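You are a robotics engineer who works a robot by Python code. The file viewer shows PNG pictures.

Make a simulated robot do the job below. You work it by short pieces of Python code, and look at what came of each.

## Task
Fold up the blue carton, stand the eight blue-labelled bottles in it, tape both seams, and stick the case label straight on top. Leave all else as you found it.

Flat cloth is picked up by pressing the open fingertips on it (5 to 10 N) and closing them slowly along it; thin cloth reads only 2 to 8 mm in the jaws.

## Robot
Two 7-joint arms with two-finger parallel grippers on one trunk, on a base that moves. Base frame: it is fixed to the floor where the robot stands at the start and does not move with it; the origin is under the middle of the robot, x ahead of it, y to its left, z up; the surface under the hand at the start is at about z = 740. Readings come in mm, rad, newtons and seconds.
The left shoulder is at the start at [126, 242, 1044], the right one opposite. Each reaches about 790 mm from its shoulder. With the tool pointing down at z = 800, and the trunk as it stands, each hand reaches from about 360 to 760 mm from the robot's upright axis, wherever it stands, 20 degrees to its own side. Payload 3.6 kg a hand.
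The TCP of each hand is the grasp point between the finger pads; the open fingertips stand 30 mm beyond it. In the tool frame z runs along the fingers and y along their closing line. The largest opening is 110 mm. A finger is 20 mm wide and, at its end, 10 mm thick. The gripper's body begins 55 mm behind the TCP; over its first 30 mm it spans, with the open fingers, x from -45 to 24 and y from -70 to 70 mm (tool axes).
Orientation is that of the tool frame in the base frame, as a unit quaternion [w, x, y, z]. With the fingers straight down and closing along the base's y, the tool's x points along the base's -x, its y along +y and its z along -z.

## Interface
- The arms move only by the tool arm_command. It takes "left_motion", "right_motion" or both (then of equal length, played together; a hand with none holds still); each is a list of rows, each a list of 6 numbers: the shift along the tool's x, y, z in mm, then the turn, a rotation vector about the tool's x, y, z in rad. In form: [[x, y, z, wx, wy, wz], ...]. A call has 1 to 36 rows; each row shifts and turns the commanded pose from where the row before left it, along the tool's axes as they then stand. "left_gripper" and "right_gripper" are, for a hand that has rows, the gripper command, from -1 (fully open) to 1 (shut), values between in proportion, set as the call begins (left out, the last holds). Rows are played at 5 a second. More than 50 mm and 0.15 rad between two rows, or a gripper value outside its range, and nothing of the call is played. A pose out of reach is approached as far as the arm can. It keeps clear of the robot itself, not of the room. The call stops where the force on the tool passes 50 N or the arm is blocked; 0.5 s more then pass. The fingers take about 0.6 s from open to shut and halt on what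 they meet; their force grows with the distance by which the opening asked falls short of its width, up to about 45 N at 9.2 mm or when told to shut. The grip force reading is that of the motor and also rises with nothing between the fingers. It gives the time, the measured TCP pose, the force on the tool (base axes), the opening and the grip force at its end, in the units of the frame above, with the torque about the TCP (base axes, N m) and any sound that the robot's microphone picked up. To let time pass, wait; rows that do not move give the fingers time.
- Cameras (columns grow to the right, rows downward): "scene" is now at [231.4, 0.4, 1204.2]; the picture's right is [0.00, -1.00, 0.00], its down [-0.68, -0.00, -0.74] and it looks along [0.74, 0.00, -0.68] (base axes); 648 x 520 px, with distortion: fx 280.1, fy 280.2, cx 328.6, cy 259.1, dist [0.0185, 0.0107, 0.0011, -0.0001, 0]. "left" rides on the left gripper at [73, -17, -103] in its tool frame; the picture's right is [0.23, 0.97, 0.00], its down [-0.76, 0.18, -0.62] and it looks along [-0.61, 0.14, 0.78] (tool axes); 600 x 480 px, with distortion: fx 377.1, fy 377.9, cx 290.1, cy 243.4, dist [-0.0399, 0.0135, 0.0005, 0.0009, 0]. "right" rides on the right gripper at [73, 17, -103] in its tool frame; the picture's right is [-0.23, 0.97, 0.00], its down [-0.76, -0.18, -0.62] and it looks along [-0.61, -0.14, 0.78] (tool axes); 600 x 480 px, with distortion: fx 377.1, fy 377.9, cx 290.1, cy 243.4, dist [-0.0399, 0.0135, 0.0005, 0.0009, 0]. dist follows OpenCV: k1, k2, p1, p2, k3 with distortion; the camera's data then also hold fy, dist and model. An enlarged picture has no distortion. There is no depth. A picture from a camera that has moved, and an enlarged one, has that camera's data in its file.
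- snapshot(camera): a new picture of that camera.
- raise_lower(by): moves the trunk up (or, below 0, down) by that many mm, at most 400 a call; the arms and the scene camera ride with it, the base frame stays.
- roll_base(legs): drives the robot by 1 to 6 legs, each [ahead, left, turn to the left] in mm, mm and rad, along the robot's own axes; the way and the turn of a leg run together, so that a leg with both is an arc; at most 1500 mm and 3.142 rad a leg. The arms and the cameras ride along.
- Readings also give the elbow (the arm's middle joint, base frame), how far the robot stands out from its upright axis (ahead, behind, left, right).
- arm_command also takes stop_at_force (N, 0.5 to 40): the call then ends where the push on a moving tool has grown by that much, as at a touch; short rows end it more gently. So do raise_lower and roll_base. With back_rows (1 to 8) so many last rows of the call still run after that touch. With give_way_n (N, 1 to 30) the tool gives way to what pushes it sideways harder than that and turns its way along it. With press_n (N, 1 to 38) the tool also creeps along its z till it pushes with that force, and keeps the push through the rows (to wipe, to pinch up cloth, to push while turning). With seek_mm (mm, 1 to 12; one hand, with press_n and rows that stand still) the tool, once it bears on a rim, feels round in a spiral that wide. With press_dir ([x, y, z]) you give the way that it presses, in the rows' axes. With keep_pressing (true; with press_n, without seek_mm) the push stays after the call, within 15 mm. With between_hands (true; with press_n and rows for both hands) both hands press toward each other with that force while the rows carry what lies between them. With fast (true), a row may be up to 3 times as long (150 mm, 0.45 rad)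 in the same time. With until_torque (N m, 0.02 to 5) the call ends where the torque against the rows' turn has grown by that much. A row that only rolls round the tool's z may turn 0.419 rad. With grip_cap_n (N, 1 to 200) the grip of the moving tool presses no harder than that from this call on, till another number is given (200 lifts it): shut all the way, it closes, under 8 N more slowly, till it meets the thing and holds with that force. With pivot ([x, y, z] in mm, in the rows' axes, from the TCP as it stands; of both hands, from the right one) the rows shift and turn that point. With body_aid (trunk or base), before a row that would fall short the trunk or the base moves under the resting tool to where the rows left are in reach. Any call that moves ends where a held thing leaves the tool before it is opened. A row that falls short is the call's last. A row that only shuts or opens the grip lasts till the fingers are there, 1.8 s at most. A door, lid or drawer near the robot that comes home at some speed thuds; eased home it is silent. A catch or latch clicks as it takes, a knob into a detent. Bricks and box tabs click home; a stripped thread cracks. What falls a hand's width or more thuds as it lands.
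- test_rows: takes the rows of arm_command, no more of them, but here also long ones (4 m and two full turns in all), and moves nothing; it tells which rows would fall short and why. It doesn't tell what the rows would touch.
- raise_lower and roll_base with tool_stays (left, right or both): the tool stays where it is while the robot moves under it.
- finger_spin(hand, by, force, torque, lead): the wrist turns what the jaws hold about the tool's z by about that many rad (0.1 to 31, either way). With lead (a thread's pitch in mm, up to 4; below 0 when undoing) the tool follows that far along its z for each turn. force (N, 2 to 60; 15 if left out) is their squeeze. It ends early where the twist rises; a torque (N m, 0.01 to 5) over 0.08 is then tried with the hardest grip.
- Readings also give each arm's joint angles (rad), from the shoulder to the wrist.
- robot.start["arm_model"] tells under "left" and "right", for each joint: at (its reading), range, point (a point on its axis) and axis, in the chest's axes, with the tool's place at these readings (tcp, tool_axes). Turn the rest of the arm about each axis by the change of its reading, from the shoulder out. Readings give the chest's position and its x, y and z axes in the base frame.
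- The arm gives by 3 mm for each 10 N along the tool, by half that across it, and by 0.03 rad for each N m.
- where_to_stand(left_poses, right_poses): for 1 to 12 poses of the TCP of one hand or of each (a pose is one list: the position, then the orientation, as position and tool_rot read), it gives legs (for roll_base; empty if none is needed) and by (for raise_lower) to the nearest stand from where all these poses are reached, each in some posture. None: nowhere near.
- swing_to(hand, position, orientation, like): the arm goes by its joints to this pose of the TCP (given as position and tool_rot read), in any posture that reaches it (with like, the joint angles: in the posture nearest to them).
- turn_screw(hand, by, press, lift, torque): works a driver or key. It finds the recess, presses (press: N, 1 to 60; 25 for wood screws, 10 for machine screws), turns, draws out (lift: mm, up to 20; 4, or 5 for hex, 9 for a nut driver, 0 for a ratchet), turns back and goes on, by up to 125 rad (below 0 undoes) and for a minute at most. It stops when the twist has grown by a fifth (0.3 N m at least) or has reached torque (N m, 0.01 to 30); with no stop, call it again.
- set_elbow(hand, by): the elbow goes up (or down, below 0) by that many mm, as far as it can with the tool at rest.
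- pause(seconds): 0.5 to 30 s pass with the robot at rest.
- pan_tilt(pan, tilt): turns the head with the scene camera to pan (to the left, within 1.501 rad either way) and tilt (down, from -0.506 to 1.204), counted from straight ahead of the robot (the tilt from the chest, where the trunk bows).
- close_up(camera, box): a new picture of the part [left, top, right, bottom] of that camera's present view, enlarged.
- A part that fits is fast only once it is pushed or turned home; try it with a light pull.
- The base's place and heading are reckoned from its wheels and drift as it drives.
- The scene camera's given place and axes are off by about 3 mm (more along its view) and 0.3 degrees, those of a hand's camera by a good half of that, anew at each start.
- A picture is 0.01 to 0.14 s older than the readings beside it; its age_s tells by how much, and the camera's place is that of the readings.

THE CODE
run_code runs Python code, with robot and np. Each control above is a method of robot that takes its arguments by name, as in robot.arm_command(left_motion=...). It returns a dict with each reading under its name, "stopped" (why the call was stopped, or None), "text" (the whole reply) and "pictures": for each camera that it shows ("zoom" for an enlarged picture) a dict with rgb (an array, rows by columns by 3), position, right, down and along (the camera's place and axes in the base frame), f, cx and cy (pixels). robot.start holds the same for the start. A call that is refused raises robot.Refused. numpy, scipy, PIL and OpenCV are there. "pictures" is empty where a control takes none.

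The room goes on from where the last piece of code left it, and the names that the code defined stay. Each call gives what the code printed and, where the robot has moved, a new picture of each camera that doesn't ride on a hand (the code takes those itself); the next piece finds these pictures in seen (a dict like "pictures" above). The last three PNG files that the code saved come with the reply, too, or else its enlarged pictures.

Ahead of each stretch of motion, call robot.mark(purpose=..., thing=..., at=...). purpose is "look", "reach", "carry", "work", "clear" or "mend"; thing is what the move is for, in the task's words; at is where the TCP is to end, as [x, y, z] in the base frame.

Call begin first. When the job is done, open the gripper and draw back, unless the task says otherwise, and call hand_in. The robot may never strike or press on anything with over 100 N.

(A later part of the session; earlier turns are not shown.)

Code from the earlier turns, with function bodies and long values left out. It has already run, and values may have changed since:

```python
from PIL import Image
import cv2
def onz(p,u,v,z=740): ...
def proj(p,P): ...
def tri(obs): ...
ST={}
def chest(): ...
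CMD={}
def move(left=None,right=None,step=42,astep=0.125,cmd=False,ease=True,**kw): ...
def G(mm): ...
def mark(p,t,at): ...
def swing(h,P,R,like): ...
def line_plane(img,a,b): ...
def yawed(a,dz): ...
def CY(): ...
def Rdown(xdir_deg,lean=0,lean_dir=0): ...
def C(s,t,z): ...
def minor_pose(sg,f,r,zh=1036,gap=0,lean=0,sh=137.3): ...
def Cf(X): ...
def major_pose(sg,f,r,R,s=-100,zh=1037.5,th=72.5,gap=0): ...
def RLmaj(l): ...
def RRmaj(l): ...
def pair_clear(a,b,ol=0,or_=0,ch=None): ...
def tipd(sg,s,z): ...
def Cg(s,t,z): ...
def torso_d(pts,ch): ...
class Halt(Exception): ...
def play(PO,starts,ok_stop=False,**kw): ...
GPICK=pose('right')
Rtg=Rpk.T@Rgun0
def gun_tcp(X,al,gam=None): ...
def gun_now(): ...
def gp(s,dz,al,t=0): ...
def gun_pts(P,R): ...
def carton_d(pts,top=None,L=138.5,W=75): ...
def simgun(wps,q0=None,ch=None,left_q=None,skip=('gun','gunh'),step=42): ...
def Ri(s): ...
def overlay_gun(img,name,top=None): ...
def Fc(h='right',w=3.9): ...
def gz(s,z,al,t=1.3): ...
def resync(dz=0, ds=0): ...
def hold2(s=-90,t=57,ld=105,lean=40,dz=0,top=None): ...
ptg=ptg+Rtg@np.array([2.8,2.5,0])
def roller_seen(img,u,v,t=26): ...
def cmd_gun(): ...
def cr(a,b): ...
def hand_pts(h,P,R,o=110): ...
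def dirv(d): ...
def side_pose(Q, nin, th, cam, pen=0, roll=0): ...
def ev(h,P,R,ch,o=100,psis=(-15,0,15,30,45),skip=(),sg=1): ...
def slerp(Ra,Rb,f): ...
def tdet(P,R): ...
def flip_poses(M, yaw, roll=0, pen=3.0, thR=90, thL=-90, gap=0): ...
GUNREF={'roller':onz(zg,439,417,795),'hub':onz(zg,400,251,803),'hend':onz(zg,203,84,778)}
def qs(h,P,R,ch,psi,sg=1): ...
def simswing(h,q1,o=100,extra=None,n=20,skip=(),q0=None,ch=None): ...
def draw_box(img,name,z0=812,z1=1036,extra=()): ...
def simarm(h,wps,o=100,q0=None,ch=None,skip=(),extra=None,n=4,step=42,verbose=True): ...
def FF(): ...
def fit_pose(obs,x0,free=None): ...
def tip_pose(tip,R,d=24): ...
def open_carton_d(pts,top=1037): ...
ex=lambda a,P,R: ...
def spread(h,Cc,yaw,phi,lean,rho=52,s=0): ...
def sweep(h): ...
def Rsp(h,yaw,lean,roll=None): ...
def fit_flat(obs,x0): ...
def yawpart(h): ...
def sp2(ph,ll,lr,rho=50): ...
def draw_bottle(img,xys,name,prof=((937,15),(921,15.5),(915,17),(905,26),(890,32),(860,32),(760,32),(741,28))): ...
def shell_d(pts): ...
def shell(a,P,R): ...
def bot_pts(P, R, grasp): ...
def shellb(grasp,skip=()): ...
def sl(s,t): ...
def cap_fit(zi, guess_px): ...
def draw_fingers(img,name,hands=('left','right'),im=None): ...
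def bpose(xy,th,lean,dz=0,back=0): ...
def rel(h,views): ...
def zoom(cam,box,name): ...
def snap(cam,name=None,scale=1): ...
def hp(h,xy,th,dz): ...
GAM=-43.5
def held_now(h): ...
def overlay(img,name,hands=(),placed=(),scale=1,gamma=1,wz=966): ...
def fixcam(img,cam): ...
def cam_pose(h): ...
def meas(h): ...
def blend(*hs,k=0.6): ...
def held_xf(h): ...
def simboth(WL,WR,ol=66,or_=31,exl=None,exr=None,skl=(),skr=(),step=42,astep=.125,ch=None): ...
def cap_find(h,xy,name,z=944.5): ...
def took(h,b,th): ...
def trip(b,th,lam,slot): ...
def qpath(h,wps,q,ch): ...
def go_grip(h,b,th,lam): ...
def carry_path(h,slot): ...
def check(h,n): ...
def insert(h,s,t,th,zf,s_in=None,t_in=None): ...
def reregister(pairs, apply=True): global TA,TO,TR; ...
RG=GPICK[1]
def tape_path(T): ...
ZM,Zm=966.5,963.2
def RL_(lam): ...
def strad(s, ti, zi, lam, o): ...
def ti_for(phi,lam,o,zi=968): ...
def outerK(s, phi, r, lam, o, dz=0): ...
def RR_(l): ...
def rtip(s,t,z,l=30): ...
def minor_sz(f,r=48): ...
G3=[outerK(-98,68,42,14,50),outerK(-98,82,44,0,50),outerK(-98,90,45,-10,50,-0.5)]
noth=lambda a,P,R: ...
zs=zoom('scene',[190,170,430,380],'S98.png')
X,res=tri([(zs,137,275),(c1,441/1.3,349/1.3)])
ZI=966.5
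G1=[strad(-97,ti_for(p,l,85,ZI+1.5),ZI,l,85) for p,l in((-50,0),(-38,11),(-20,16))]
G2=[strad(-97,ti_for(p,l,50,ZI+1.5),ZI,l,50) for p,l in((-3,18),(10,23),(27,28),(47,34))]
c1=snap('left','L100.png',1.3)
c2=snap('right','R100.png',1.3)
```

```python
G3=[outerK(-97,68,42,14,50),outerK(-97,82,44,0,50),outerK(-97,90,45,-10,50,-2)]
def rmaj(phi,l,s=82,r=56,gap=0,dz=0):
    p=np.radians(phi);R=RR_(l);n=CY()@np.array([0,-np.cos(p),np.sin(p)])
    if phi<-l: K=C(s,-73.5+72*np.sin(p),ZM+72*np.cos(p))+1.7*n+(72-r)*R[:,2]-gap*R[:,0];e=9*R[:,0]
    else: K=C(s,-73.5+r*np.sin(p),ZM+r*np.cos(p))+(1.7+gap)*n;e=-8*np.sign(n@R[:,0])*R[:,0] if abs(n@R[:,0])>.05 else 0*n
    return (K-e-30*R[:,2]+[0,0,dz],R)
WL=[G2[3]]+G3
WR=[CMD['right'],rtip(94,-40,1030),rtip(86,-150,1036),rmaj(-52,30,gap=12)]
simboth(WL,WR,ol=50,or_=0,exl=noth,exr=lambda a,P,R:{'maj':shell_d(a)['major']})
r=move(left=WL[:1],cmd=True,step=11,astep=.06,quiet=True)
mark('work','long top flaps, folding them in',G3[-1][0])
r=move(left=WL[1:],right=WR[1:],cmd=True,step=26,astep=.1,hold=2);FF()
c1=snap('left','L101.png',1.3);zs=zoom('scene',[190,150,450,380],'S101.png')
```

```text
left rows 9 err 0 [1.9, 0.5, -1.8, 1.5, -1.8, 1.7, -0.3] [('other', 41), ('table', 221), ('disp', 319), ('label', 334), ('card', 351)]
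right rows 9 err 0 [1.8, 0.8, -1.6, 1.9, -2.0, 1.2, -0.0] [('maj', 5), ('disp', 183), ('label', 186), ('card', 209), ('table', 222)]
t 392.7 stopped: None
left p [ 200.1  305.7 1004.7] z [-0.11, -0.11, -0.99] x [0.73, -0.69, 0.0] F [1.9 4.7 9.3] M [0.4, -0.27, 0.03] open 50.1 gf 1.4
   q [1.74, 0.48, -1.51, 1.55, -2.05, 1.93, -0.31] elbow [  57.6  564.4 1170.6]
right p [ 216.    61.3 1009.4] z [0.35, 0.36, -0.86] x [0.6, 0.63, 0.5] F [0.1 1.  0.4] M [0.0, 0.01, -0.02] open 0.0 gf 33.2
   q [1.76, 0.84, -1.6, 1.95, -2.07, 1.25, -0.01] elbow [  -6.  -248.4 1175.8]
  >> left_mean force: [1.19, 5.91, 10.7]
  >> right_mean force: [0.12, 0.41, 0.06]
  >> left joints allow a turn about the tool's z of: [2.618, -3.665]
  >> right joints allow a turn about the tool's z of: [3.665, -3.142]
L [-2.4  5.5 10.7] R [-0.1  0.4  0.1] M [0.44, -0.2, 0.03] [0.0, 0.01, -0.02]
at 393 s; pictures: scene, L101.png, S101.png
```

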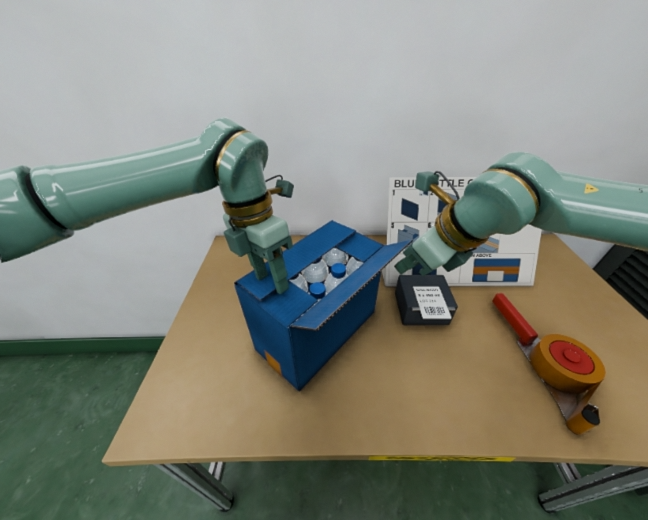

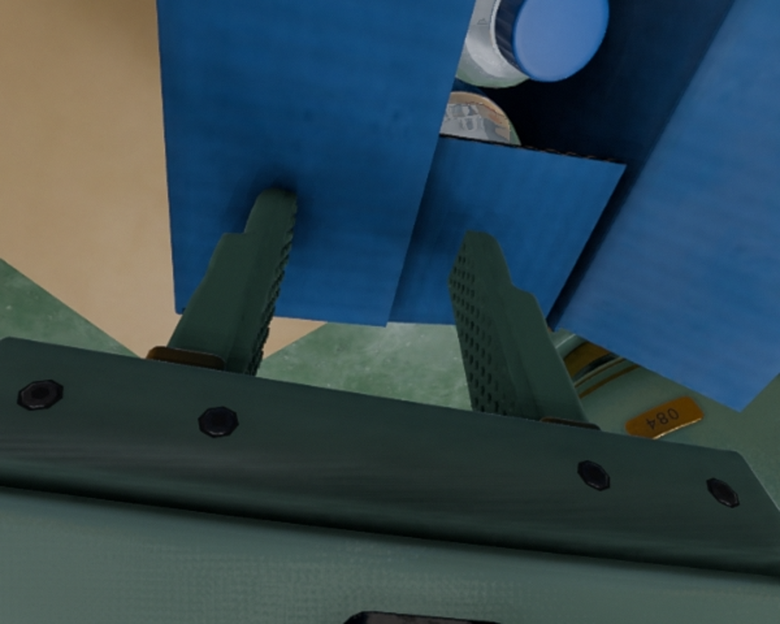

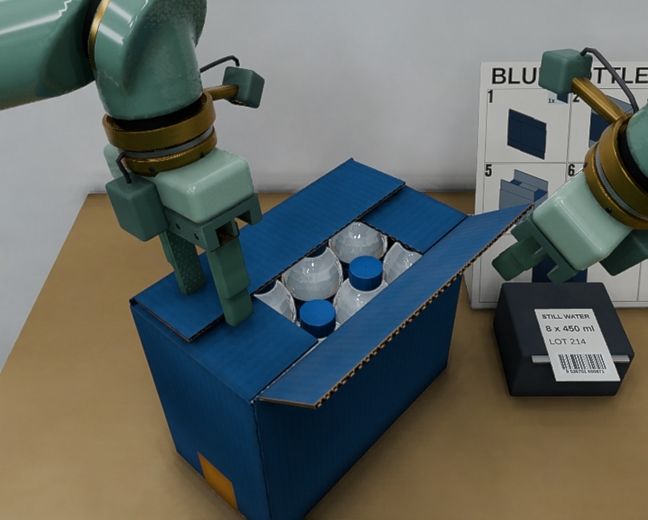

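```python
for nm,a,b in(('tip near',(188,340),(386,326)),('hinge near',(135,298),(175,313))):
    X,res=tri([(zs,*a),(c1,b[0]/1.3,b[1]/1.3)]);print(nm,Cf(X),res)
print('tip far',Cf(onz(zs,405,182,972)),'hinge far',Cf(onz(zs,351,158,968)))
zt=zoom('scene',[190,190,430,410],'S102.png')
```

```text
tip near [-134.8   -6.6  971.6] [0.2, 0.2]
hinge near [-137.    64.9  968.5] [2.1, 2.1]
tip far [131.5   1.9 972. ] hinge far [130.5  73.  968. ]
at 393 s; pictures: S102.png
```

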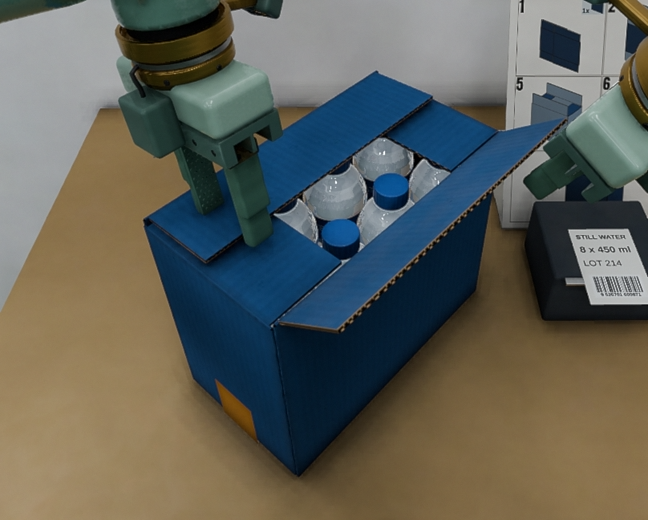

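```python
CC=C(-1.7,-3.9,0);GAM=GAM+1.83;print(CC,GAM)
def ltip(s,t,z,yaw=0,lean=0,ld=90):
    R=Rdown(GAM+yaw,lean,GAM+ld);return (C(s,t,z+7*np.sin(np.radians(abs(lean))))-30*R[:,2],R)
P,R=CMD['left'];print(Cf(P+30*R[:,2]))
WL=[ltip(-97,14,966,0,9),ltip(-97,16,964.5,10,6),ltip(-97,16,964.5,25,3)]
WR=[rmaj(-50,30),rmaj(-28,30),rmaj(0,30)]
WL2=[ltip(-97,16,964.5,50,0),ltip(-97,16,964.5,70,0),ltip(-97,16,964.5,85,0),ltip(-97,16,964.5,90,0)]
WR2=[rmaj(25,28),rmaj(50,24),rmaj(72,20),rmaj(90,16,dz=-3)]
simboth(WL+WL2,WR+WR2,ol=0,or_=0,exl=noth,exr=noth)
r=move(left=WL,right=WR,cmd=True,lg=1,step=15,astep=.1,hold=1);FF()
c1=snap('left','L103.png',1.3);zs=zoom('scene',[190,150,450,380],'S103.png')
```

```text
[260.  229.7   0. ] -41.67
[-95.   10.8 970.5]
left rows 15 err 0 [1.9, 0.4, -1.8, 1.6, -1.9, 1.7, 1.5] [('other', 84), ('table', 224), ('disp', 328), ('label', 346), ('card', 353)]
right rows 15 err 0 [1.8, 0.2, -1.7, 1.2, -1.8, 1.4, -0.4] [('disp', 193), ('label', 198), ('table', 225), ('card', 227), ('wall', 309)]
t 394.5 stopped: None
left p [197.5 304.6 998.4] z [-0.03, -0.05, -1.0] x [0.96, -0.3, -0.01] F [ 4.1 -4.9  8.5] M [-0.13, -0.17, -0.04] open 0.1 gf 32.8
   q [1.72, 0.48, -1.5, 1.62, -2.18, 1.96, 0.2] elbow [  58.3  562.4 1167.5]
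right p [ 257.5  100.5 1043.2] z [0.33, 0.37, -0.87] x [0.58, 0.65, 0.5] F [-1.9 -2.2  0.4] M [-0.04, 0.07, -0.01] open 0.0 gf 33.4
   q [1.82, 0.66, -1.57, 1.73, -1.98, 1.31, -0.12] elbow [  28.7 -206.9 1197.7]
  >> left joints allow a turn about the tool's z of: [3.316, -3.142]
  >> right joints allow a turn about the tool's z of: [3.665, -2.967]
L [ 6.3 -0.9  8.5] R [ 0.1 -2.9  0.4] M [-0.1, -0.19, -0.04] [-0.05, 0.06, -0.01]
at 394 s; pictures: scene, L103.png, S103.png
```

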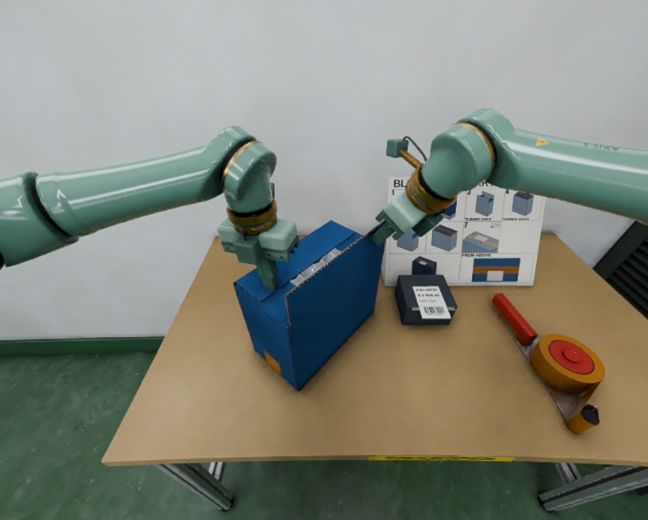

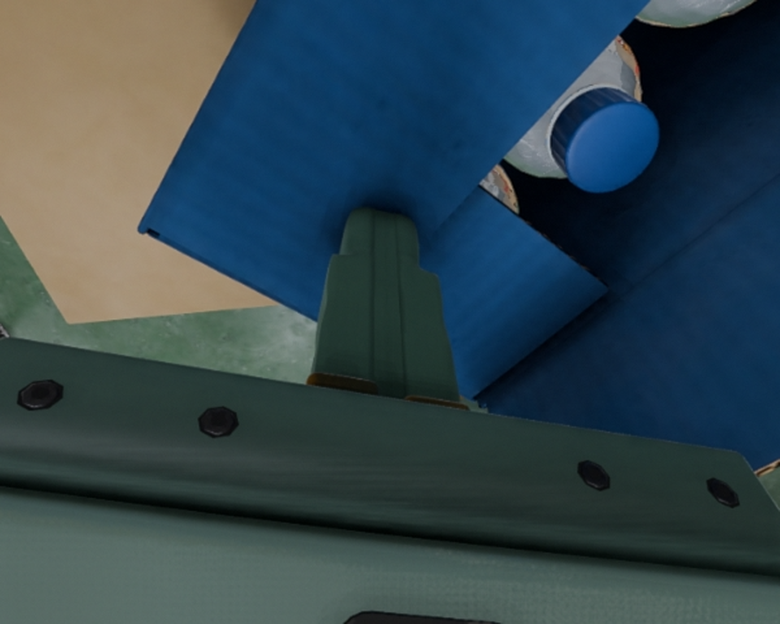

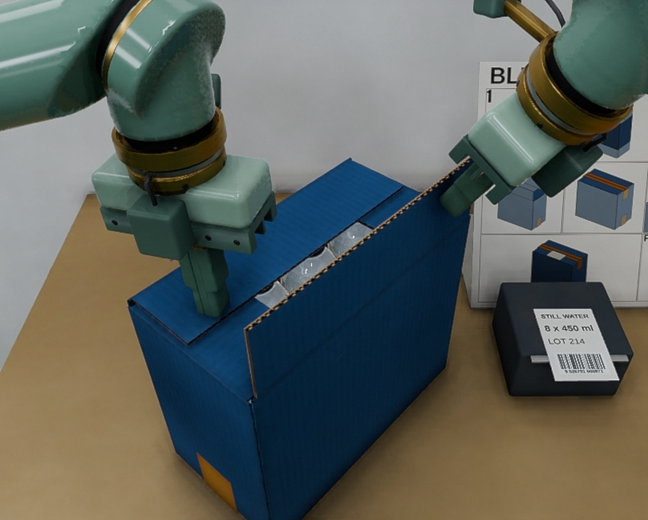

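```python
WL2=[ltip(-96,17,964.5,50,0),ltip(-96,17,964.5,70,0),ltip(-96,17,964.5,85,0),ltip(-96,17,964.5,90,0)]
r=move(left=WL2,right=WR2,cmd=True,step=14,astep=.13,hold=2);FF()
c1=snap('left','L104.png',1.3);c2=snap('right','R104.png',1.3);zs=zoom('scene',[190,150,450,380],'S104.png')
for h in('left','right'): P,R=meas(h);print(h,Cf(P+30*R[:,2]))
```

```text
t 397.1 stopped: None
left p [197.9 306.2 998. ] z [0.0, -0.0, -1.0] x [0.67, 0.74, 0.0] F [-2.1  2.6  8.4] M [0.07, 0.06, -0.02] open 0.1 gf 32.8
   q [1.64, 0.46, -1.39, 1.64, -2.38, 2.12, 1.28] elbow [  58.9  559.  1147.7]
right p [308.5 161.4 999.7] z [0.19, 0.21, -0.96] x [0.64, 0.72, 0.28] F [-2.6 -2.2  5.5] M [-0.09, 0.03, -0.03] open 0.0 gf 33.0
   q [1.82, 0.24, -1.68, 1.16, -1.91, 1.48, -0.36] elbow [  72.4  -81.5 1188.8]
  >> left_mean force: [-2.03, 2.43, 9.49]
  >> right_mean force: [-1.02, -2.89, 5.77]
  >> left joints allow a turn about the tool's z of: [4.538, -1.92]
  >> right joints allow a turn about the tool's z of: [3.491, -2.618]
L [-3.   0.9  9.5] R [ 0.7 -3.   5.8] M [0.06, 0.07, -0.02] [-0.09, 0.02, -0.03]
left [-97.4  16.3 968.6]
right [ 82.4 -10.3 971.4]
at 397 s; pictures: scene, L104.png, R104.png, S104.png
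```

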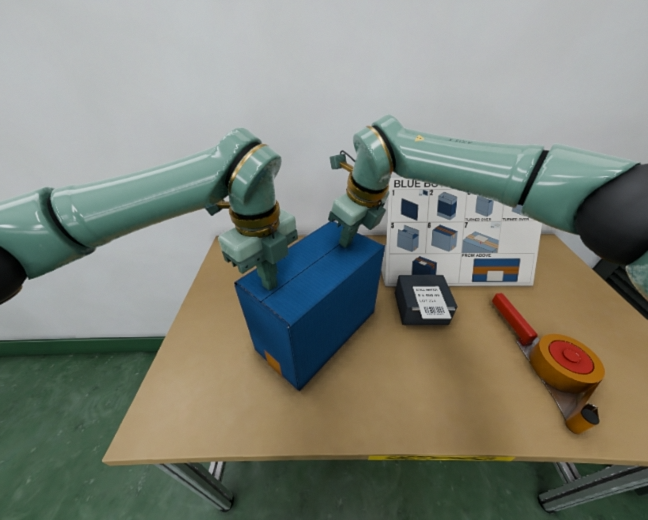

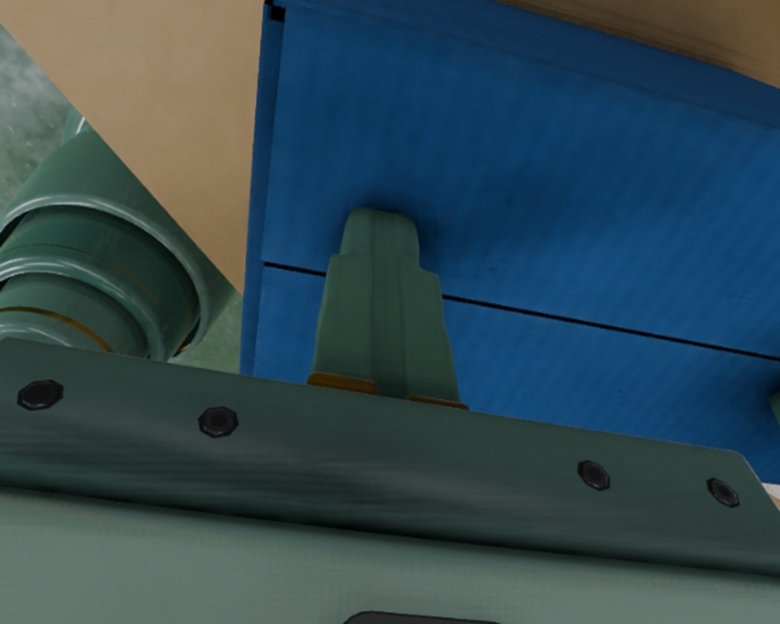

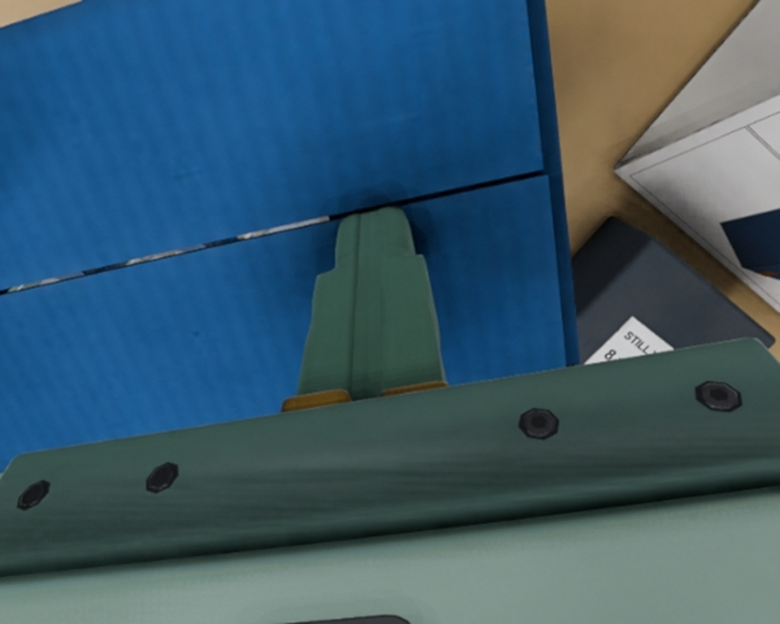

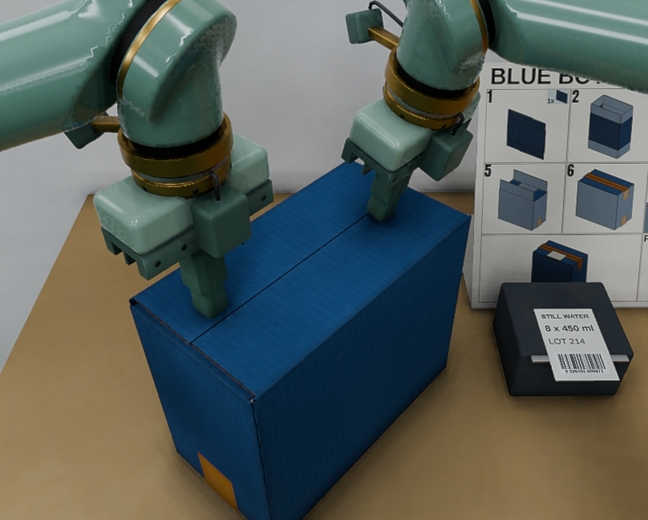

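```python
X1,res=tri([(zs,190,343),(c1,264/1.3,264/1.3)]);print(Cf(X1),res)
print([Cf(onz(c1,u/1.3,v/1.3,969)).round(1).tolist() for u,v in((264,264),(600,326),(778,358))],[Cf(onz(c2,u/1.3,v/1.3,969)).round(1).tolist() for u,v in((547,173),(150,258),(2,292))])
print([Cf(onz(zs,u,v,969)).round(1).tolist() for u,v in((190,343),(340,232),(253,399),(470,216),(131,300))])
WL=[ltip(-98,14,966.3,90),ltip(-99,0,966.3,90),ltip(-99,0.5,963,90)]
mark('work','long top flaps, holding both at the seam',WL[-1][0])
r=move(left=WL,cmd=True,step=7,hold=2);FF();P,R=meas('left');print(Cf(P+30*R[:,2]))
c1=snap('left','L105.png',1.3);zs=zoom('scene',[190,150,450,380],'S105.png')
```

```text
[-132.4   -0.7  969. ] [0.5, 0.5]
[[-132.0, -0.9, 969.0], [-13.6, -0.8, 969.0], [61.9, -0.1, 969.0]] [[135.8, -2.0, 969.0], [7.5, -1.2, 969.0], [-51.1, -1.3, 969.0]]
[[-132.9, -0.6, 969.0], [37.3, 0.7, 969.0], [-135.5, -72.7, 969.0], [134.2, -74.3, 969.0], [-136.2, 70.1, 969.0]]
t 398.6 stopped: None
left p [187.8 296.8 998.4] z [0.01, -0.0, -1.0] x [0.67, 0.74, 0.01] F [ 5.   6.3 12.5] M [0.18, -0.08, -0.02] open 0.1 gf 33.0
   q [1.63, 0.45, -1.38, 1.68, -2.39, 2.13, 1.33] elbow [  61.4  554.7 1146.4]
right p [ 311.4  161.8 1000.1] z [0.19, 0.2, -0.96] x [0.64, 0.72, 0.28] F [-1.1 -1.3  6. ] M [-0.05, 0.02, 0.04] open 0.0 gf 32.8
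   q [1.82, 0.24, -1.68, 1.16, -1.91, 1.47, -0.36] elbow [  72.4  -81.5 1188.8]
  >> left_mean force: [4.19, 6.36, 11.82]
  >> right_mean force: [-0.61, -1.57, 6.29]
  >> left joints allow a turn about the tool's z of: [4.538, -1.92]
L [ 0.1  7.6 11.8] R [ 0.3 -1.6  6.3] M [0.19, -0.05, -0.02] [-0.05, 0.01, 0.04]
[-99.2   2.9 968.7]
at 399 s; pictures: scene, L105.png, S105.png
```

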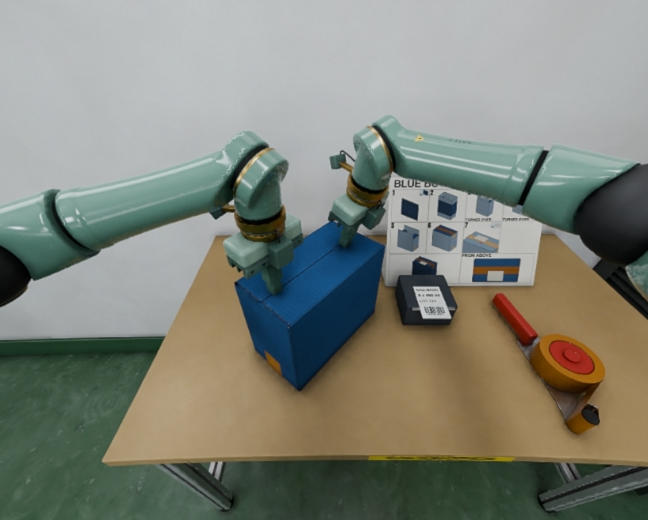

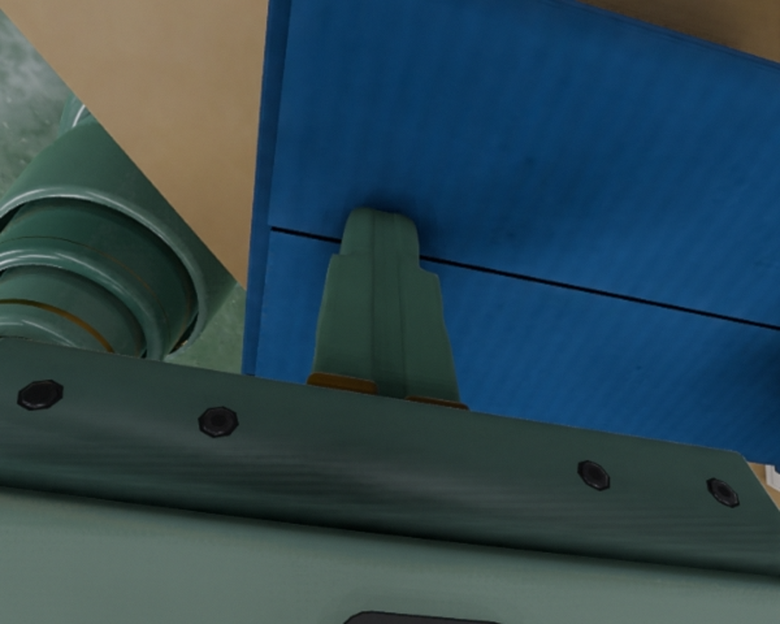

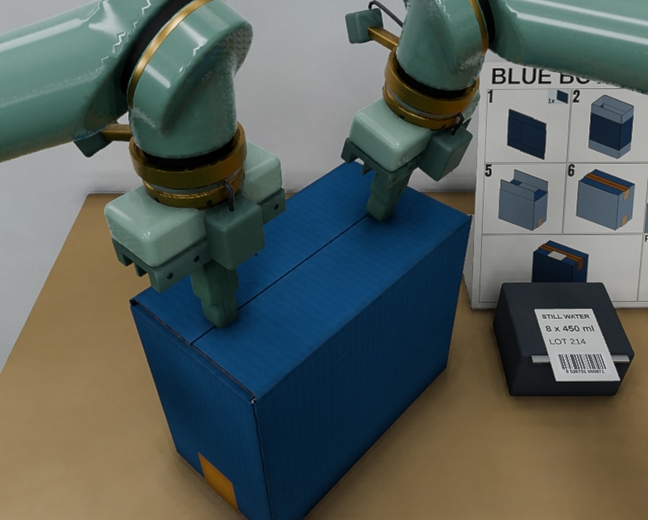

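```python
print(Cf(onz(c1,380/1.3,208/1.3,969.5)))
WL=[ltip(-99,-1,966.3,90),ltip(-99,-4.5,966.3,90),ltip(-99,-2.5,962.5,90)]
r=move(left=WL,cmd=True,step=4,hold=2);FF();P,R=meas('left');print(Cf(P+30*R[:,2]))
c1=snap('left','L106.png',1.3);print(Cf(onz(c1,380/1.3,208/1.3,969.5)))
```

```text
[-102.7   13.2  969.5]
t 399.9 stopped: None
left p [185.1 294.8 997.9] z [0.01, -0.01, -1.0] x [0.67, 0.74, 0.0] F [ 4.2  2.  14. ] M [0.1, -0.07, -0.06] open 0.1 gf 32.8
   q [1.63, 0.44, -1.38, 1.69, -2.39, 2.13, 1.34] elbow [  62.5  553.3 1143.9]
right p [ 311.4  161.8 1000.1] z [0.19, 0.21, -0.96] x [0.64, 0.72, 0.28] F [ 0.1 -0.7  6.3] M [-0.05, 0.04, 0.0] open 0.0 gf 33.2
   q [1.82, 0.24, -1.68, 1.16, -1.91, 1.47, -0.36] elbow [  72.4  -81.5 1188.8]
  >> left_mean force: [4.25, 2.97, 14.17]
  >> right_mean force: [-0.07, -0.69, 6.73]
  >> left joints allow a turn about the tool's z of: [4.538, -1.92]
L [ 2.   4.8 14.2] R [ 0.3 -0.6  6.7] M [0.11, -0.05, -0.06] [-0.06, 0.03, 0.0]
[-99.3  -1.3 968. ]
[-102.4    8.7  969.5]
at 400 s; pictures: scene, L106.png
```

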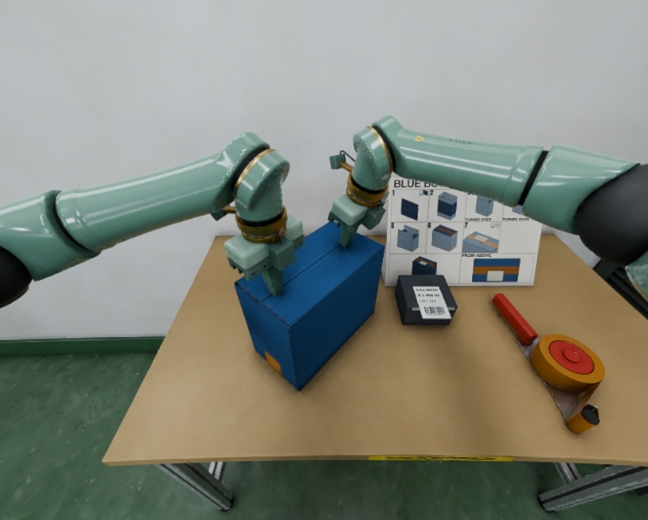

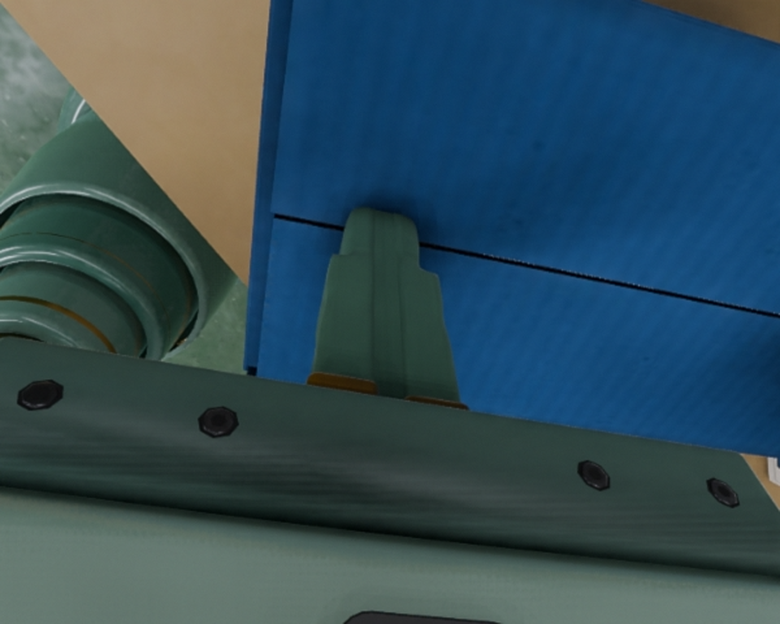

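```python
P,R=CMD['right']
W=[(P+[0,0,18]-5*R[:,2],R),(P+[-10,-90,75],R),(np.array([250,-110,1060.]),Rdown(GAM+90,22,GAM-100))]
mark('clear','long top flaps',W[-1][0])
r=move(right=W[:1],cmd=True,step=14,hold=1,quiet=True);FF()
if Fc('left',0)[2]>8:
    r=move(right=W[1:],cmd=True,rg=G(56),step=44)
zs=zoom('scene',[190,150,450,380],'S107.png');zg=zoom('scene',[460,275,640,445],'gun107.png')
ch=chest()
for dz in (100,150):
  for ps in(-25,-10,5):
    s=qs('right',GPICK[0]+[-12,0,dz],RG,ch,ps,-1)
    if s: print(dz,ps,end=' ');simswing('right',s[1],o=56,extra=lambda a:carton_d(a,top=970))
```

```text
L [ 1.1  4.3 14.9] R [ 0.2 -0.1  0. ] M [0.07, -0.04, 0.02] [0.0, 0.02, 0.01]
t 403.0 stopped: None
left p [185.1 294.8 997.9] z [0.01, -0.0, -1.0] x [0.67, 0.74, 0.01] F [ 4.   1.8 14.2] M [0.06, -0.05, -0.01] open 0.1 gf 32.3
   q [1.63, 0.44, -1.38, 1.69, -2.39, 2.13, 1.34] elbow [  62.5  553.3 1143.9]
right p [ 248.6 -110.9 1062.9] z [0.29, 0.24, -0.93] x [0.61, 0.7, 0.37] F [1.1 0.3 0.8] M [-0.03, 0.0, 0.03] open 55.8 gf 0.1
   q [1.96, 1.05, -1.67, 1.66, -1.86, 1.52, -0.69] elbow [ -57.1 -294.3 1207.4]
  >> right joints allow a turn about the tool's z of: [3.665, -2.269]
100 -25 right q0 [2.0, 1.0, -1.7, 1.7, -1.9, 1.5, -0.7] q1 [0.9, 1.0, -0.7, 1.4, 1.7, -1.7, 0.6] [('gun', 37), ('gunh', 57), ('table', 102), ('disp', 124)] dev 183 zmin 873 len 726
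100 -10 right q0 [2.0, 1.0, -1.7, 1.7, -1.9, 1.5, -0.7] q1 [1.2, 1.1, -1.2, 1.4, 1.8, -1.5, 0.5] [('gun', 37), ('gunh', 57), ('table', 102), ('disp', 124)] dev 169 zmin 873 len 666
100 5 right q0 [2.0, 1.0, -1.7, 1.7, -1.9, 1.5, -0.7] q1 [1.6, 1.1, -1.8, 1.4, 1.9, -1.2, 0.5] [('gun', 37), ('gunh', 57), ('table', 102), ('disp', 124)] dev 154 zmin 873 len 618
150 -25 right q0 [2.0, 1.0, -1.7, 1.7, -1.9, 1.5, -0.7] q1 [1.0, 1.1, -0.7, 1.5, 1.8, -1.8, 0.7] [('gun', 87), ('gunh', 107), ('disp', 147), ('carton', 149)] dev 197 zmin 923 len 733
150 -10 right q0 [2.0, 1.0, -1.7, 1.7, -1.9, 1.5, -0.7] q1 [1.3, 1.2, -1.2, 1.5, 1.9, -1.6, 0.6] [('gun', 87), ('gunh', 107), ('disp', 147), ('carton', 151)] dev 183 zmin 923 len 674
150 5 right q0 [2.0, 1.0, -1.7, 1.7, -1.9, 1.5, -0.7] q1 [1.7, 1.2, -1.8, 1.5, 2.0, -1.4, 0.5] [('gun', 87), ('gunh', 107), ('disp', 147), ('table', 152)] dev 167 zmin 923 len 627
at 403 s; pictures: scene, S107.png, gun107.png
```

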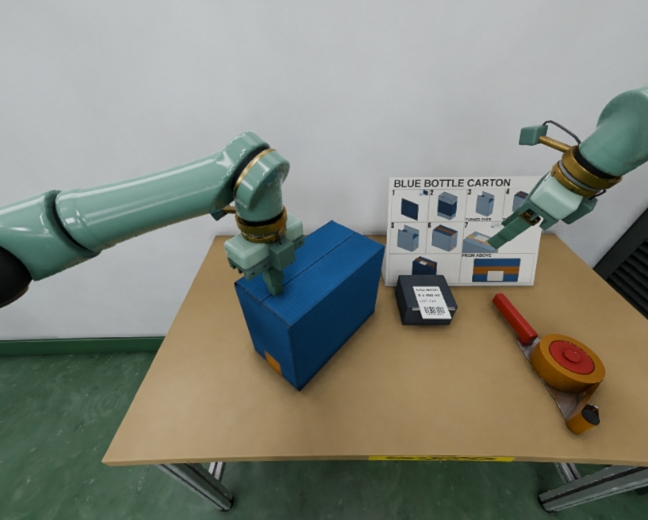

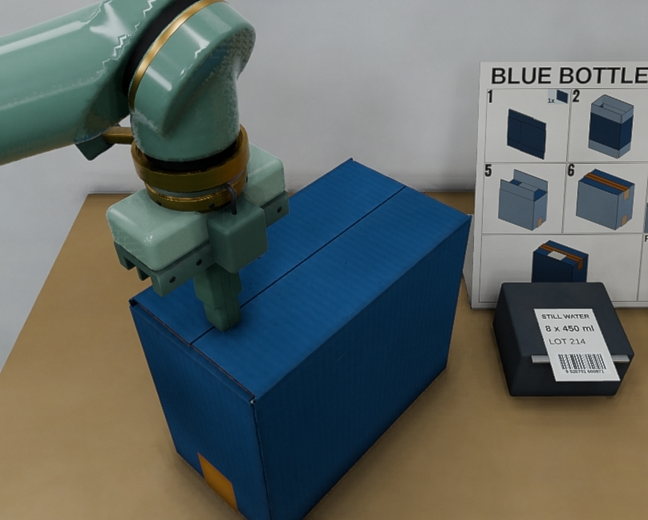

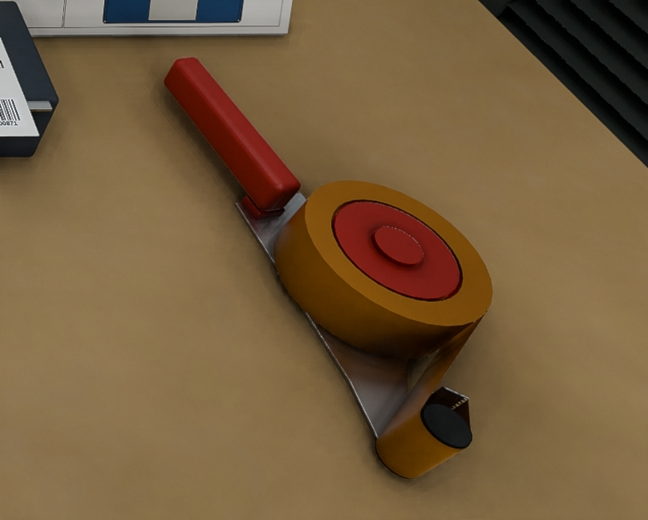

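```python
d=[]
for k_,px in(('roller',(447,426)),('hub',(399,243)),('hend',(186,64))):
    X=onz(zg,*px,GUNREF[k_][2]);print(k_,X,(X-GUNREF[k_]).round(1));d.append(X-GUNREF[k_]-[-4.5,0.3,0])
d=np.mean(d,0);PG=np.array([237.9,-255.8,773.2])+d;print(PG)
s=qs('right',PG+[-14,-2,95],RG,ch,-12,-1)
mark('reach','tape gun',PG);swing('right',PG+[-14,-2,95],RG,s[1]);FF()
CMD['right']=meas('right')
def draw_gun(img,P,R,name,scale=1.4):
    im=cv2.resize(img['rgb'].astype(np.uint8),None,fx=scale,fy=scale,interpolation=cv2.INTER_CUBIC)
    def W(L): return (np.array(L,float)@Rtg.T+ptg)@R.T+P
    th=np.linspace(0,2*np.pi,40)
    for c in [[(107.2+53*np.cos(a),-59.6+53*np.sin(a),25) for a in th],[(13*np.cos(a),13*np.sin(a),25) for a in th],[(169,-19,13),(299,-19,13),(299,-41,13),(169,-41,13),(169,-19,13)]]:
        cv2.polylines(im,[np.round(((proj(img,W(c))+.5)*scale-.5)*8).astype(np.int32)],False,(0,255,0),1,cv2.LINE_AA,3)
    Image.fromarray(im).save(name)
draw_gun(snap('right'),PG,RG,'R108.png');draw_gun(zg,PG,RG,'gun108.png')
```

```text
roller [  47.4 -254.9  795. ] [-7.3 -3.   0. ]
hub [ 159.4 -294.1  803. ] [-6.  -3.9  0. ]
hend [ 340.1 -243.   778. ] [-3.4 -5.   0. ]
[ 236.8 -260.1  773.2]
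t 407.4 stopped: None
left p [185.1 294.8 997.9] z [0.01, -0.0, -1.0] x [0.67, 0.74, 0.01] F [ 2.2  1.1 14.6] M [0.07, -0.02, 0.02] open 0.1 gf 32.5
   q [1.63, 0.45, -1.38, 1.69, -2.39, 2.13, 1.34] elbow [  62.5  553.3 1143.9]
right p [ 222.2 -263.1  868.4] z [0.2, 0.03, -0.98] x [-0.97, -0.15, -0.21] F [ 0.8 -0.   0.2] M [0.01, 0.01, -0.04] open 55.8 gf 0.0
   q [1.16, 1.14, -1.13, 1.43, 1.76, -1.47, 0.52] elbow [-100.3 -311.4 1095.5]
L [ 0.9  2.3 14.6] R [0.6 0.5 0.2] M [0.07, -0.01, 0.02] [0.01, 0.01, -0.04]
at 407 s; pictures: scene, R108.png, gun108.png
```

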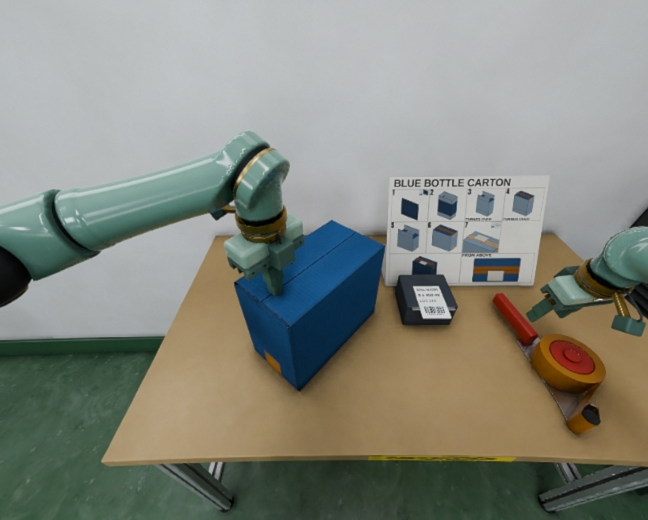

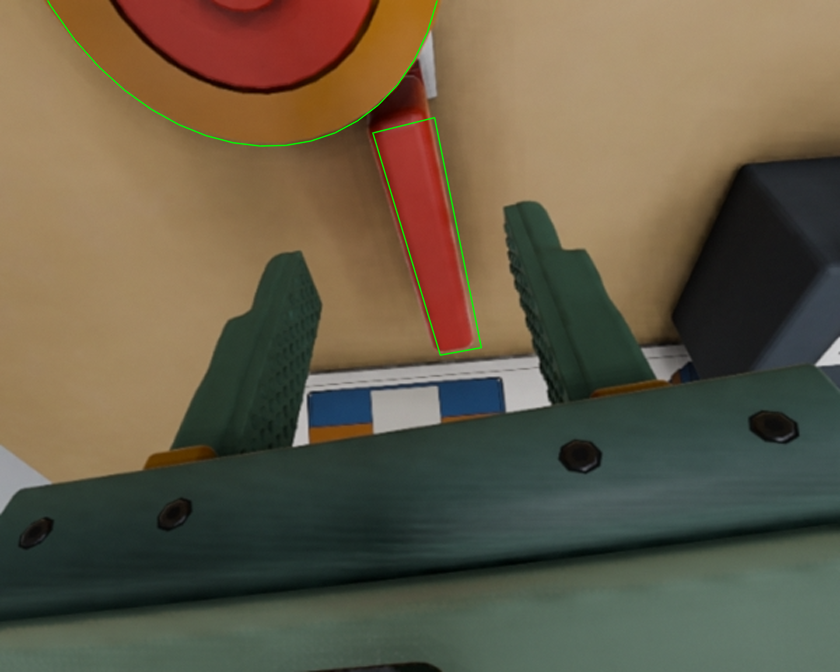

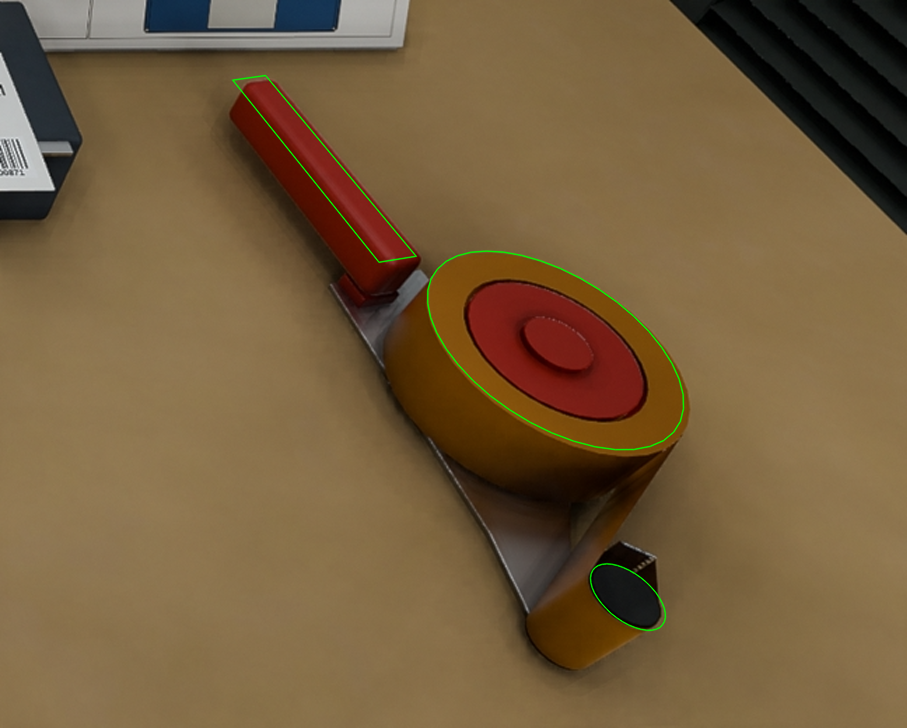

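```python
PG=PG+[0,-0.8,0.6]
r=move(right=[(PG+[-6,-1,40],RG),(PG+[-1,0,8],RG),(PG,RG)],cmd=True,step=26,hold=1,quiet=True);print(meas('right')[0]-PG,ST['right_force'])
r=move(right=[CMD['right']],cmd=True,rg=1,hold=3);P,R=meas('right');print(P-PG);PGact=(P,R)
draw_gun(snap('right'),P,R,'R109.png');draw_gun(zoom('scene',[460,275,640,445],'gun109.png'),P,R,'gun109.png')
```

```text
[ 2.2  1.3 -0.1] [0.2, -0.7, 0.0]
t 410.1 stopped: None
left p [185.  294.7 998. ] z [0.01, -0.0, -1.0] x [0.67, 0.74, 0.01] F [ 3.8  2.8 14.5] M [0.11, -0.04, 0.0] open 0.1 gf 32.6
   q [1.63, 0.45, -1.38, 1.69, -2.39, 2.13, 1.34] elbow [  62.5  553.3 1143.9]
right p [ 237.8 -261.   772.8] z [0.2, 0.03, -0.98] x [-0.97, -0.16, -0.2] F [0.7 0.4 0.4] M [-0.02, 0.13, -0.06] open 21.9 gf 45.3
   q [1.03, 0.96, -1.14, 1.16, 1.63, -1.26, 0.33] elbow [ -74.7 -281.  1049.2]
  >> left_mean force: [2.79, 2.72, 14.23]
  >> right_mean force: [0.27, 0.56, 0.44]
  >> right joints allow a turn about the tool's z of: [2.618, -3.316]
[ 0.6 -0.1 -0.3]
at 410 s; pictures: scene, R109.png, gun109.png
```

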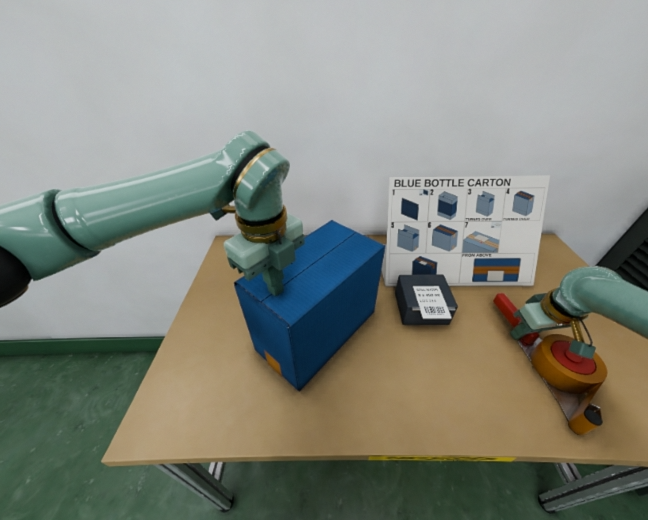

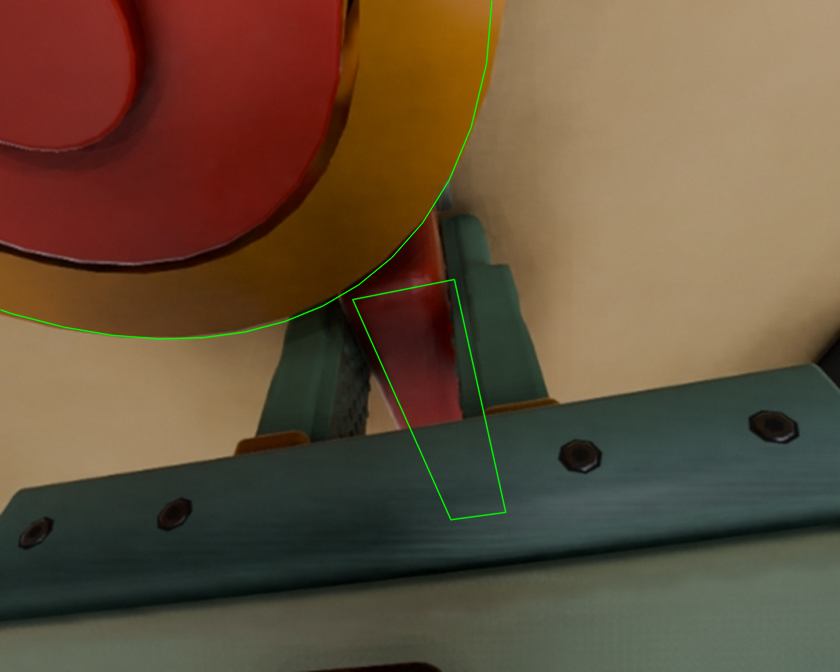

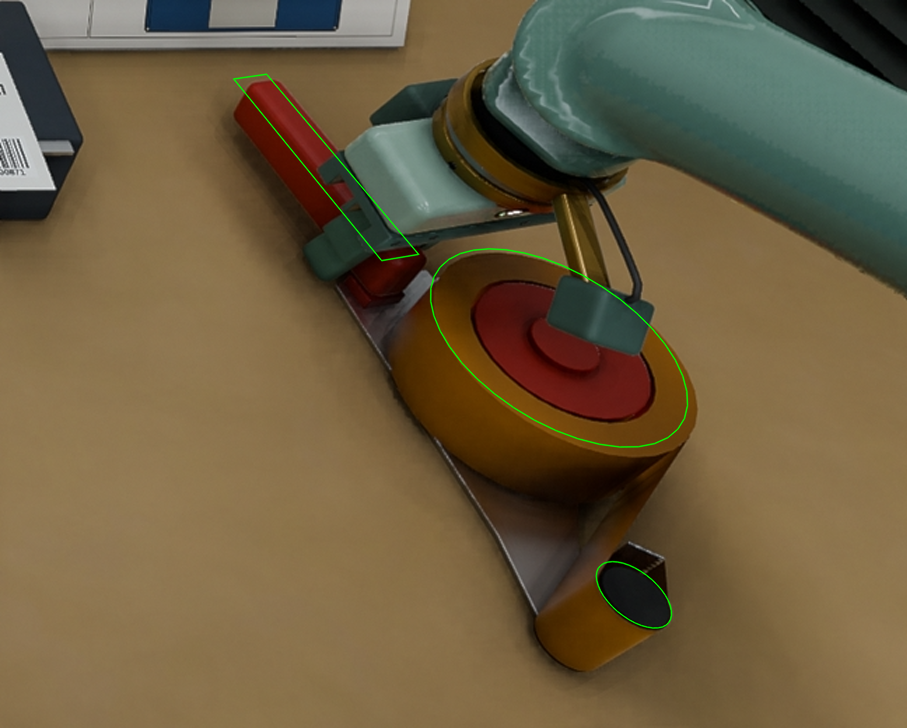

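```python
TOP=969.;CC=C(0.7,-1,0)
PG=PGact[0]
A0=gz(172,TOP-52,-20,0)
W=[(PG+[-4,0,60],RG),(PG+[0,20,170],RG),(np.array([320,-130,1085.]),slerp(RG,A0[1],.55)),gz(190,TOP-15,-20,-25),A0]
for k in(3,4,5): q=simgun(W[:k])
UP=[gz(147.5,TOP-50,-20,0),gz(147.5,TOP-5,-18,0),gz(145.5,TOP+2,-12,0),gz(139,TOP+9.5,-3,0),gz(130,TOP+10.5,4,0),gz(105,TOP+10.5,10,0)]
q=simgun(UP,q0=q);q=simgun([gz(45,TOP+10.5,12,0)],q0=q)
move(right=W+UP+[gz(45,TOP+10.5,12,0)],cmd=True,test=True)
```

```text
rows 13 ikerr 0 q [1.13, 1.04, -0.68, 1.57, 1.89, -1.07, 0.3] [('table', 20), ('card', 63), ('disp', 117), ('label', 144), ('carton_g', 192), ('carton_a', 206)]
rows 18 ikerr 0 q [1.13, 0.2, -0.12, 0.91, 2.01, -0.92, -0.73] [('table', 22), ('carton_g', 35), ('card', 60), ('carton_a', 93), ('disp', 117), ('label', 121)]
rows 20 ikerr 0 q [1.1, 0.1, -0.04, 0.84, 1.97, -0.92, -0.85] [('carton_g', 21), ('table', 21), ('card', 38), ('carton_a', 55), ('disp', 117), ('label', 121)]
rows 7 ikerr 0 q [0.92, 0.19, -0.36, 1.63, 1.42, -0.7, -0.55] [('carton_g', -5), ('carton_a', 35), ('card', 54), ('left', 122), ('disp', 131), ('label', 151)]
rows 3 ikerr 0 q [0.85, 0.17, -0.46, 1.83, 1.1, -0.68, -0.29] [('carton_g', -2), ('left', 56), ('carton_a', 71), ('table', 146), ('card', 196), ('disp', 208)]
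every row is in reach
at 410 s; pictures: scene
```

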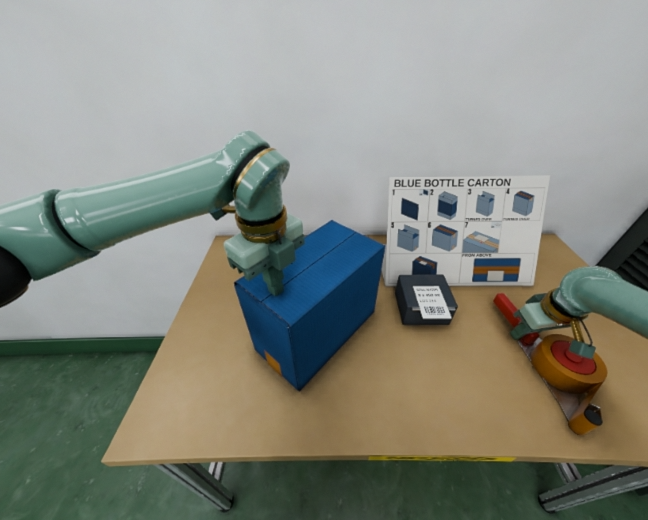

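```python
mark('carry','tape gun to the far end wall',A0[0])
r=move(right=W,cmd=True,step=42,astep=.125,hold=2);blend('right',k=.8);print(gun_now(),Fc('right'),ST['right_torque'])
zs=zoom('scene',[300,60,540,330],'S110.png');draw_gun(zs,*meas('right'),'S110.png')
c1=snap('left','L110.png',1.3)
```

```text
t 414.6 stopped: None
left p [185.  294.7 998. ] z [0.01, -0.0, -1.0] x [0.67, 0.74, 0.01] F [ 2.4  2.2 14.4] M [0.04, -0.01, 0.0] open 0.1 gf 32.6
   q [1.63, 0.44, -1.38, 1.69, -2.39, 2.13, 1.34] elbow [  62.5  553.3 1143.9]
right p [ 456.9   45.1 1079.8] z [0.7, 0.69, 0.18] x [-0.12, 0.37, -0.92] F [-0.  -0.7 -3.1] M [-0.01, -0.01, 0.01] open 21.9 gf 45.1
   q [1.13, 0.2, -0.27, 0.83, 2.19, -0.82, -0.92] elbow [  32.3  -93.9 1015.5]
  >> left_mean force: [1.87, 2.71, 14.99]
  >> right_mean force: [-0.15, 0.07, -4.64]
  >> right joints allow a turn about the tool's z of: [4.189, -2.094]
right off [ 2.  -2.5 -0.2] 0.54
(array([176. ,  -1.3, 916.4]), np.float64(-19.739974183809405), [0.005, -1.0, 0.008]) [-0.2 -0.  -0.7] [-0.01, -0.01, 0.01]
at 415 s; pictures: scene, S110.png, L110.png
```

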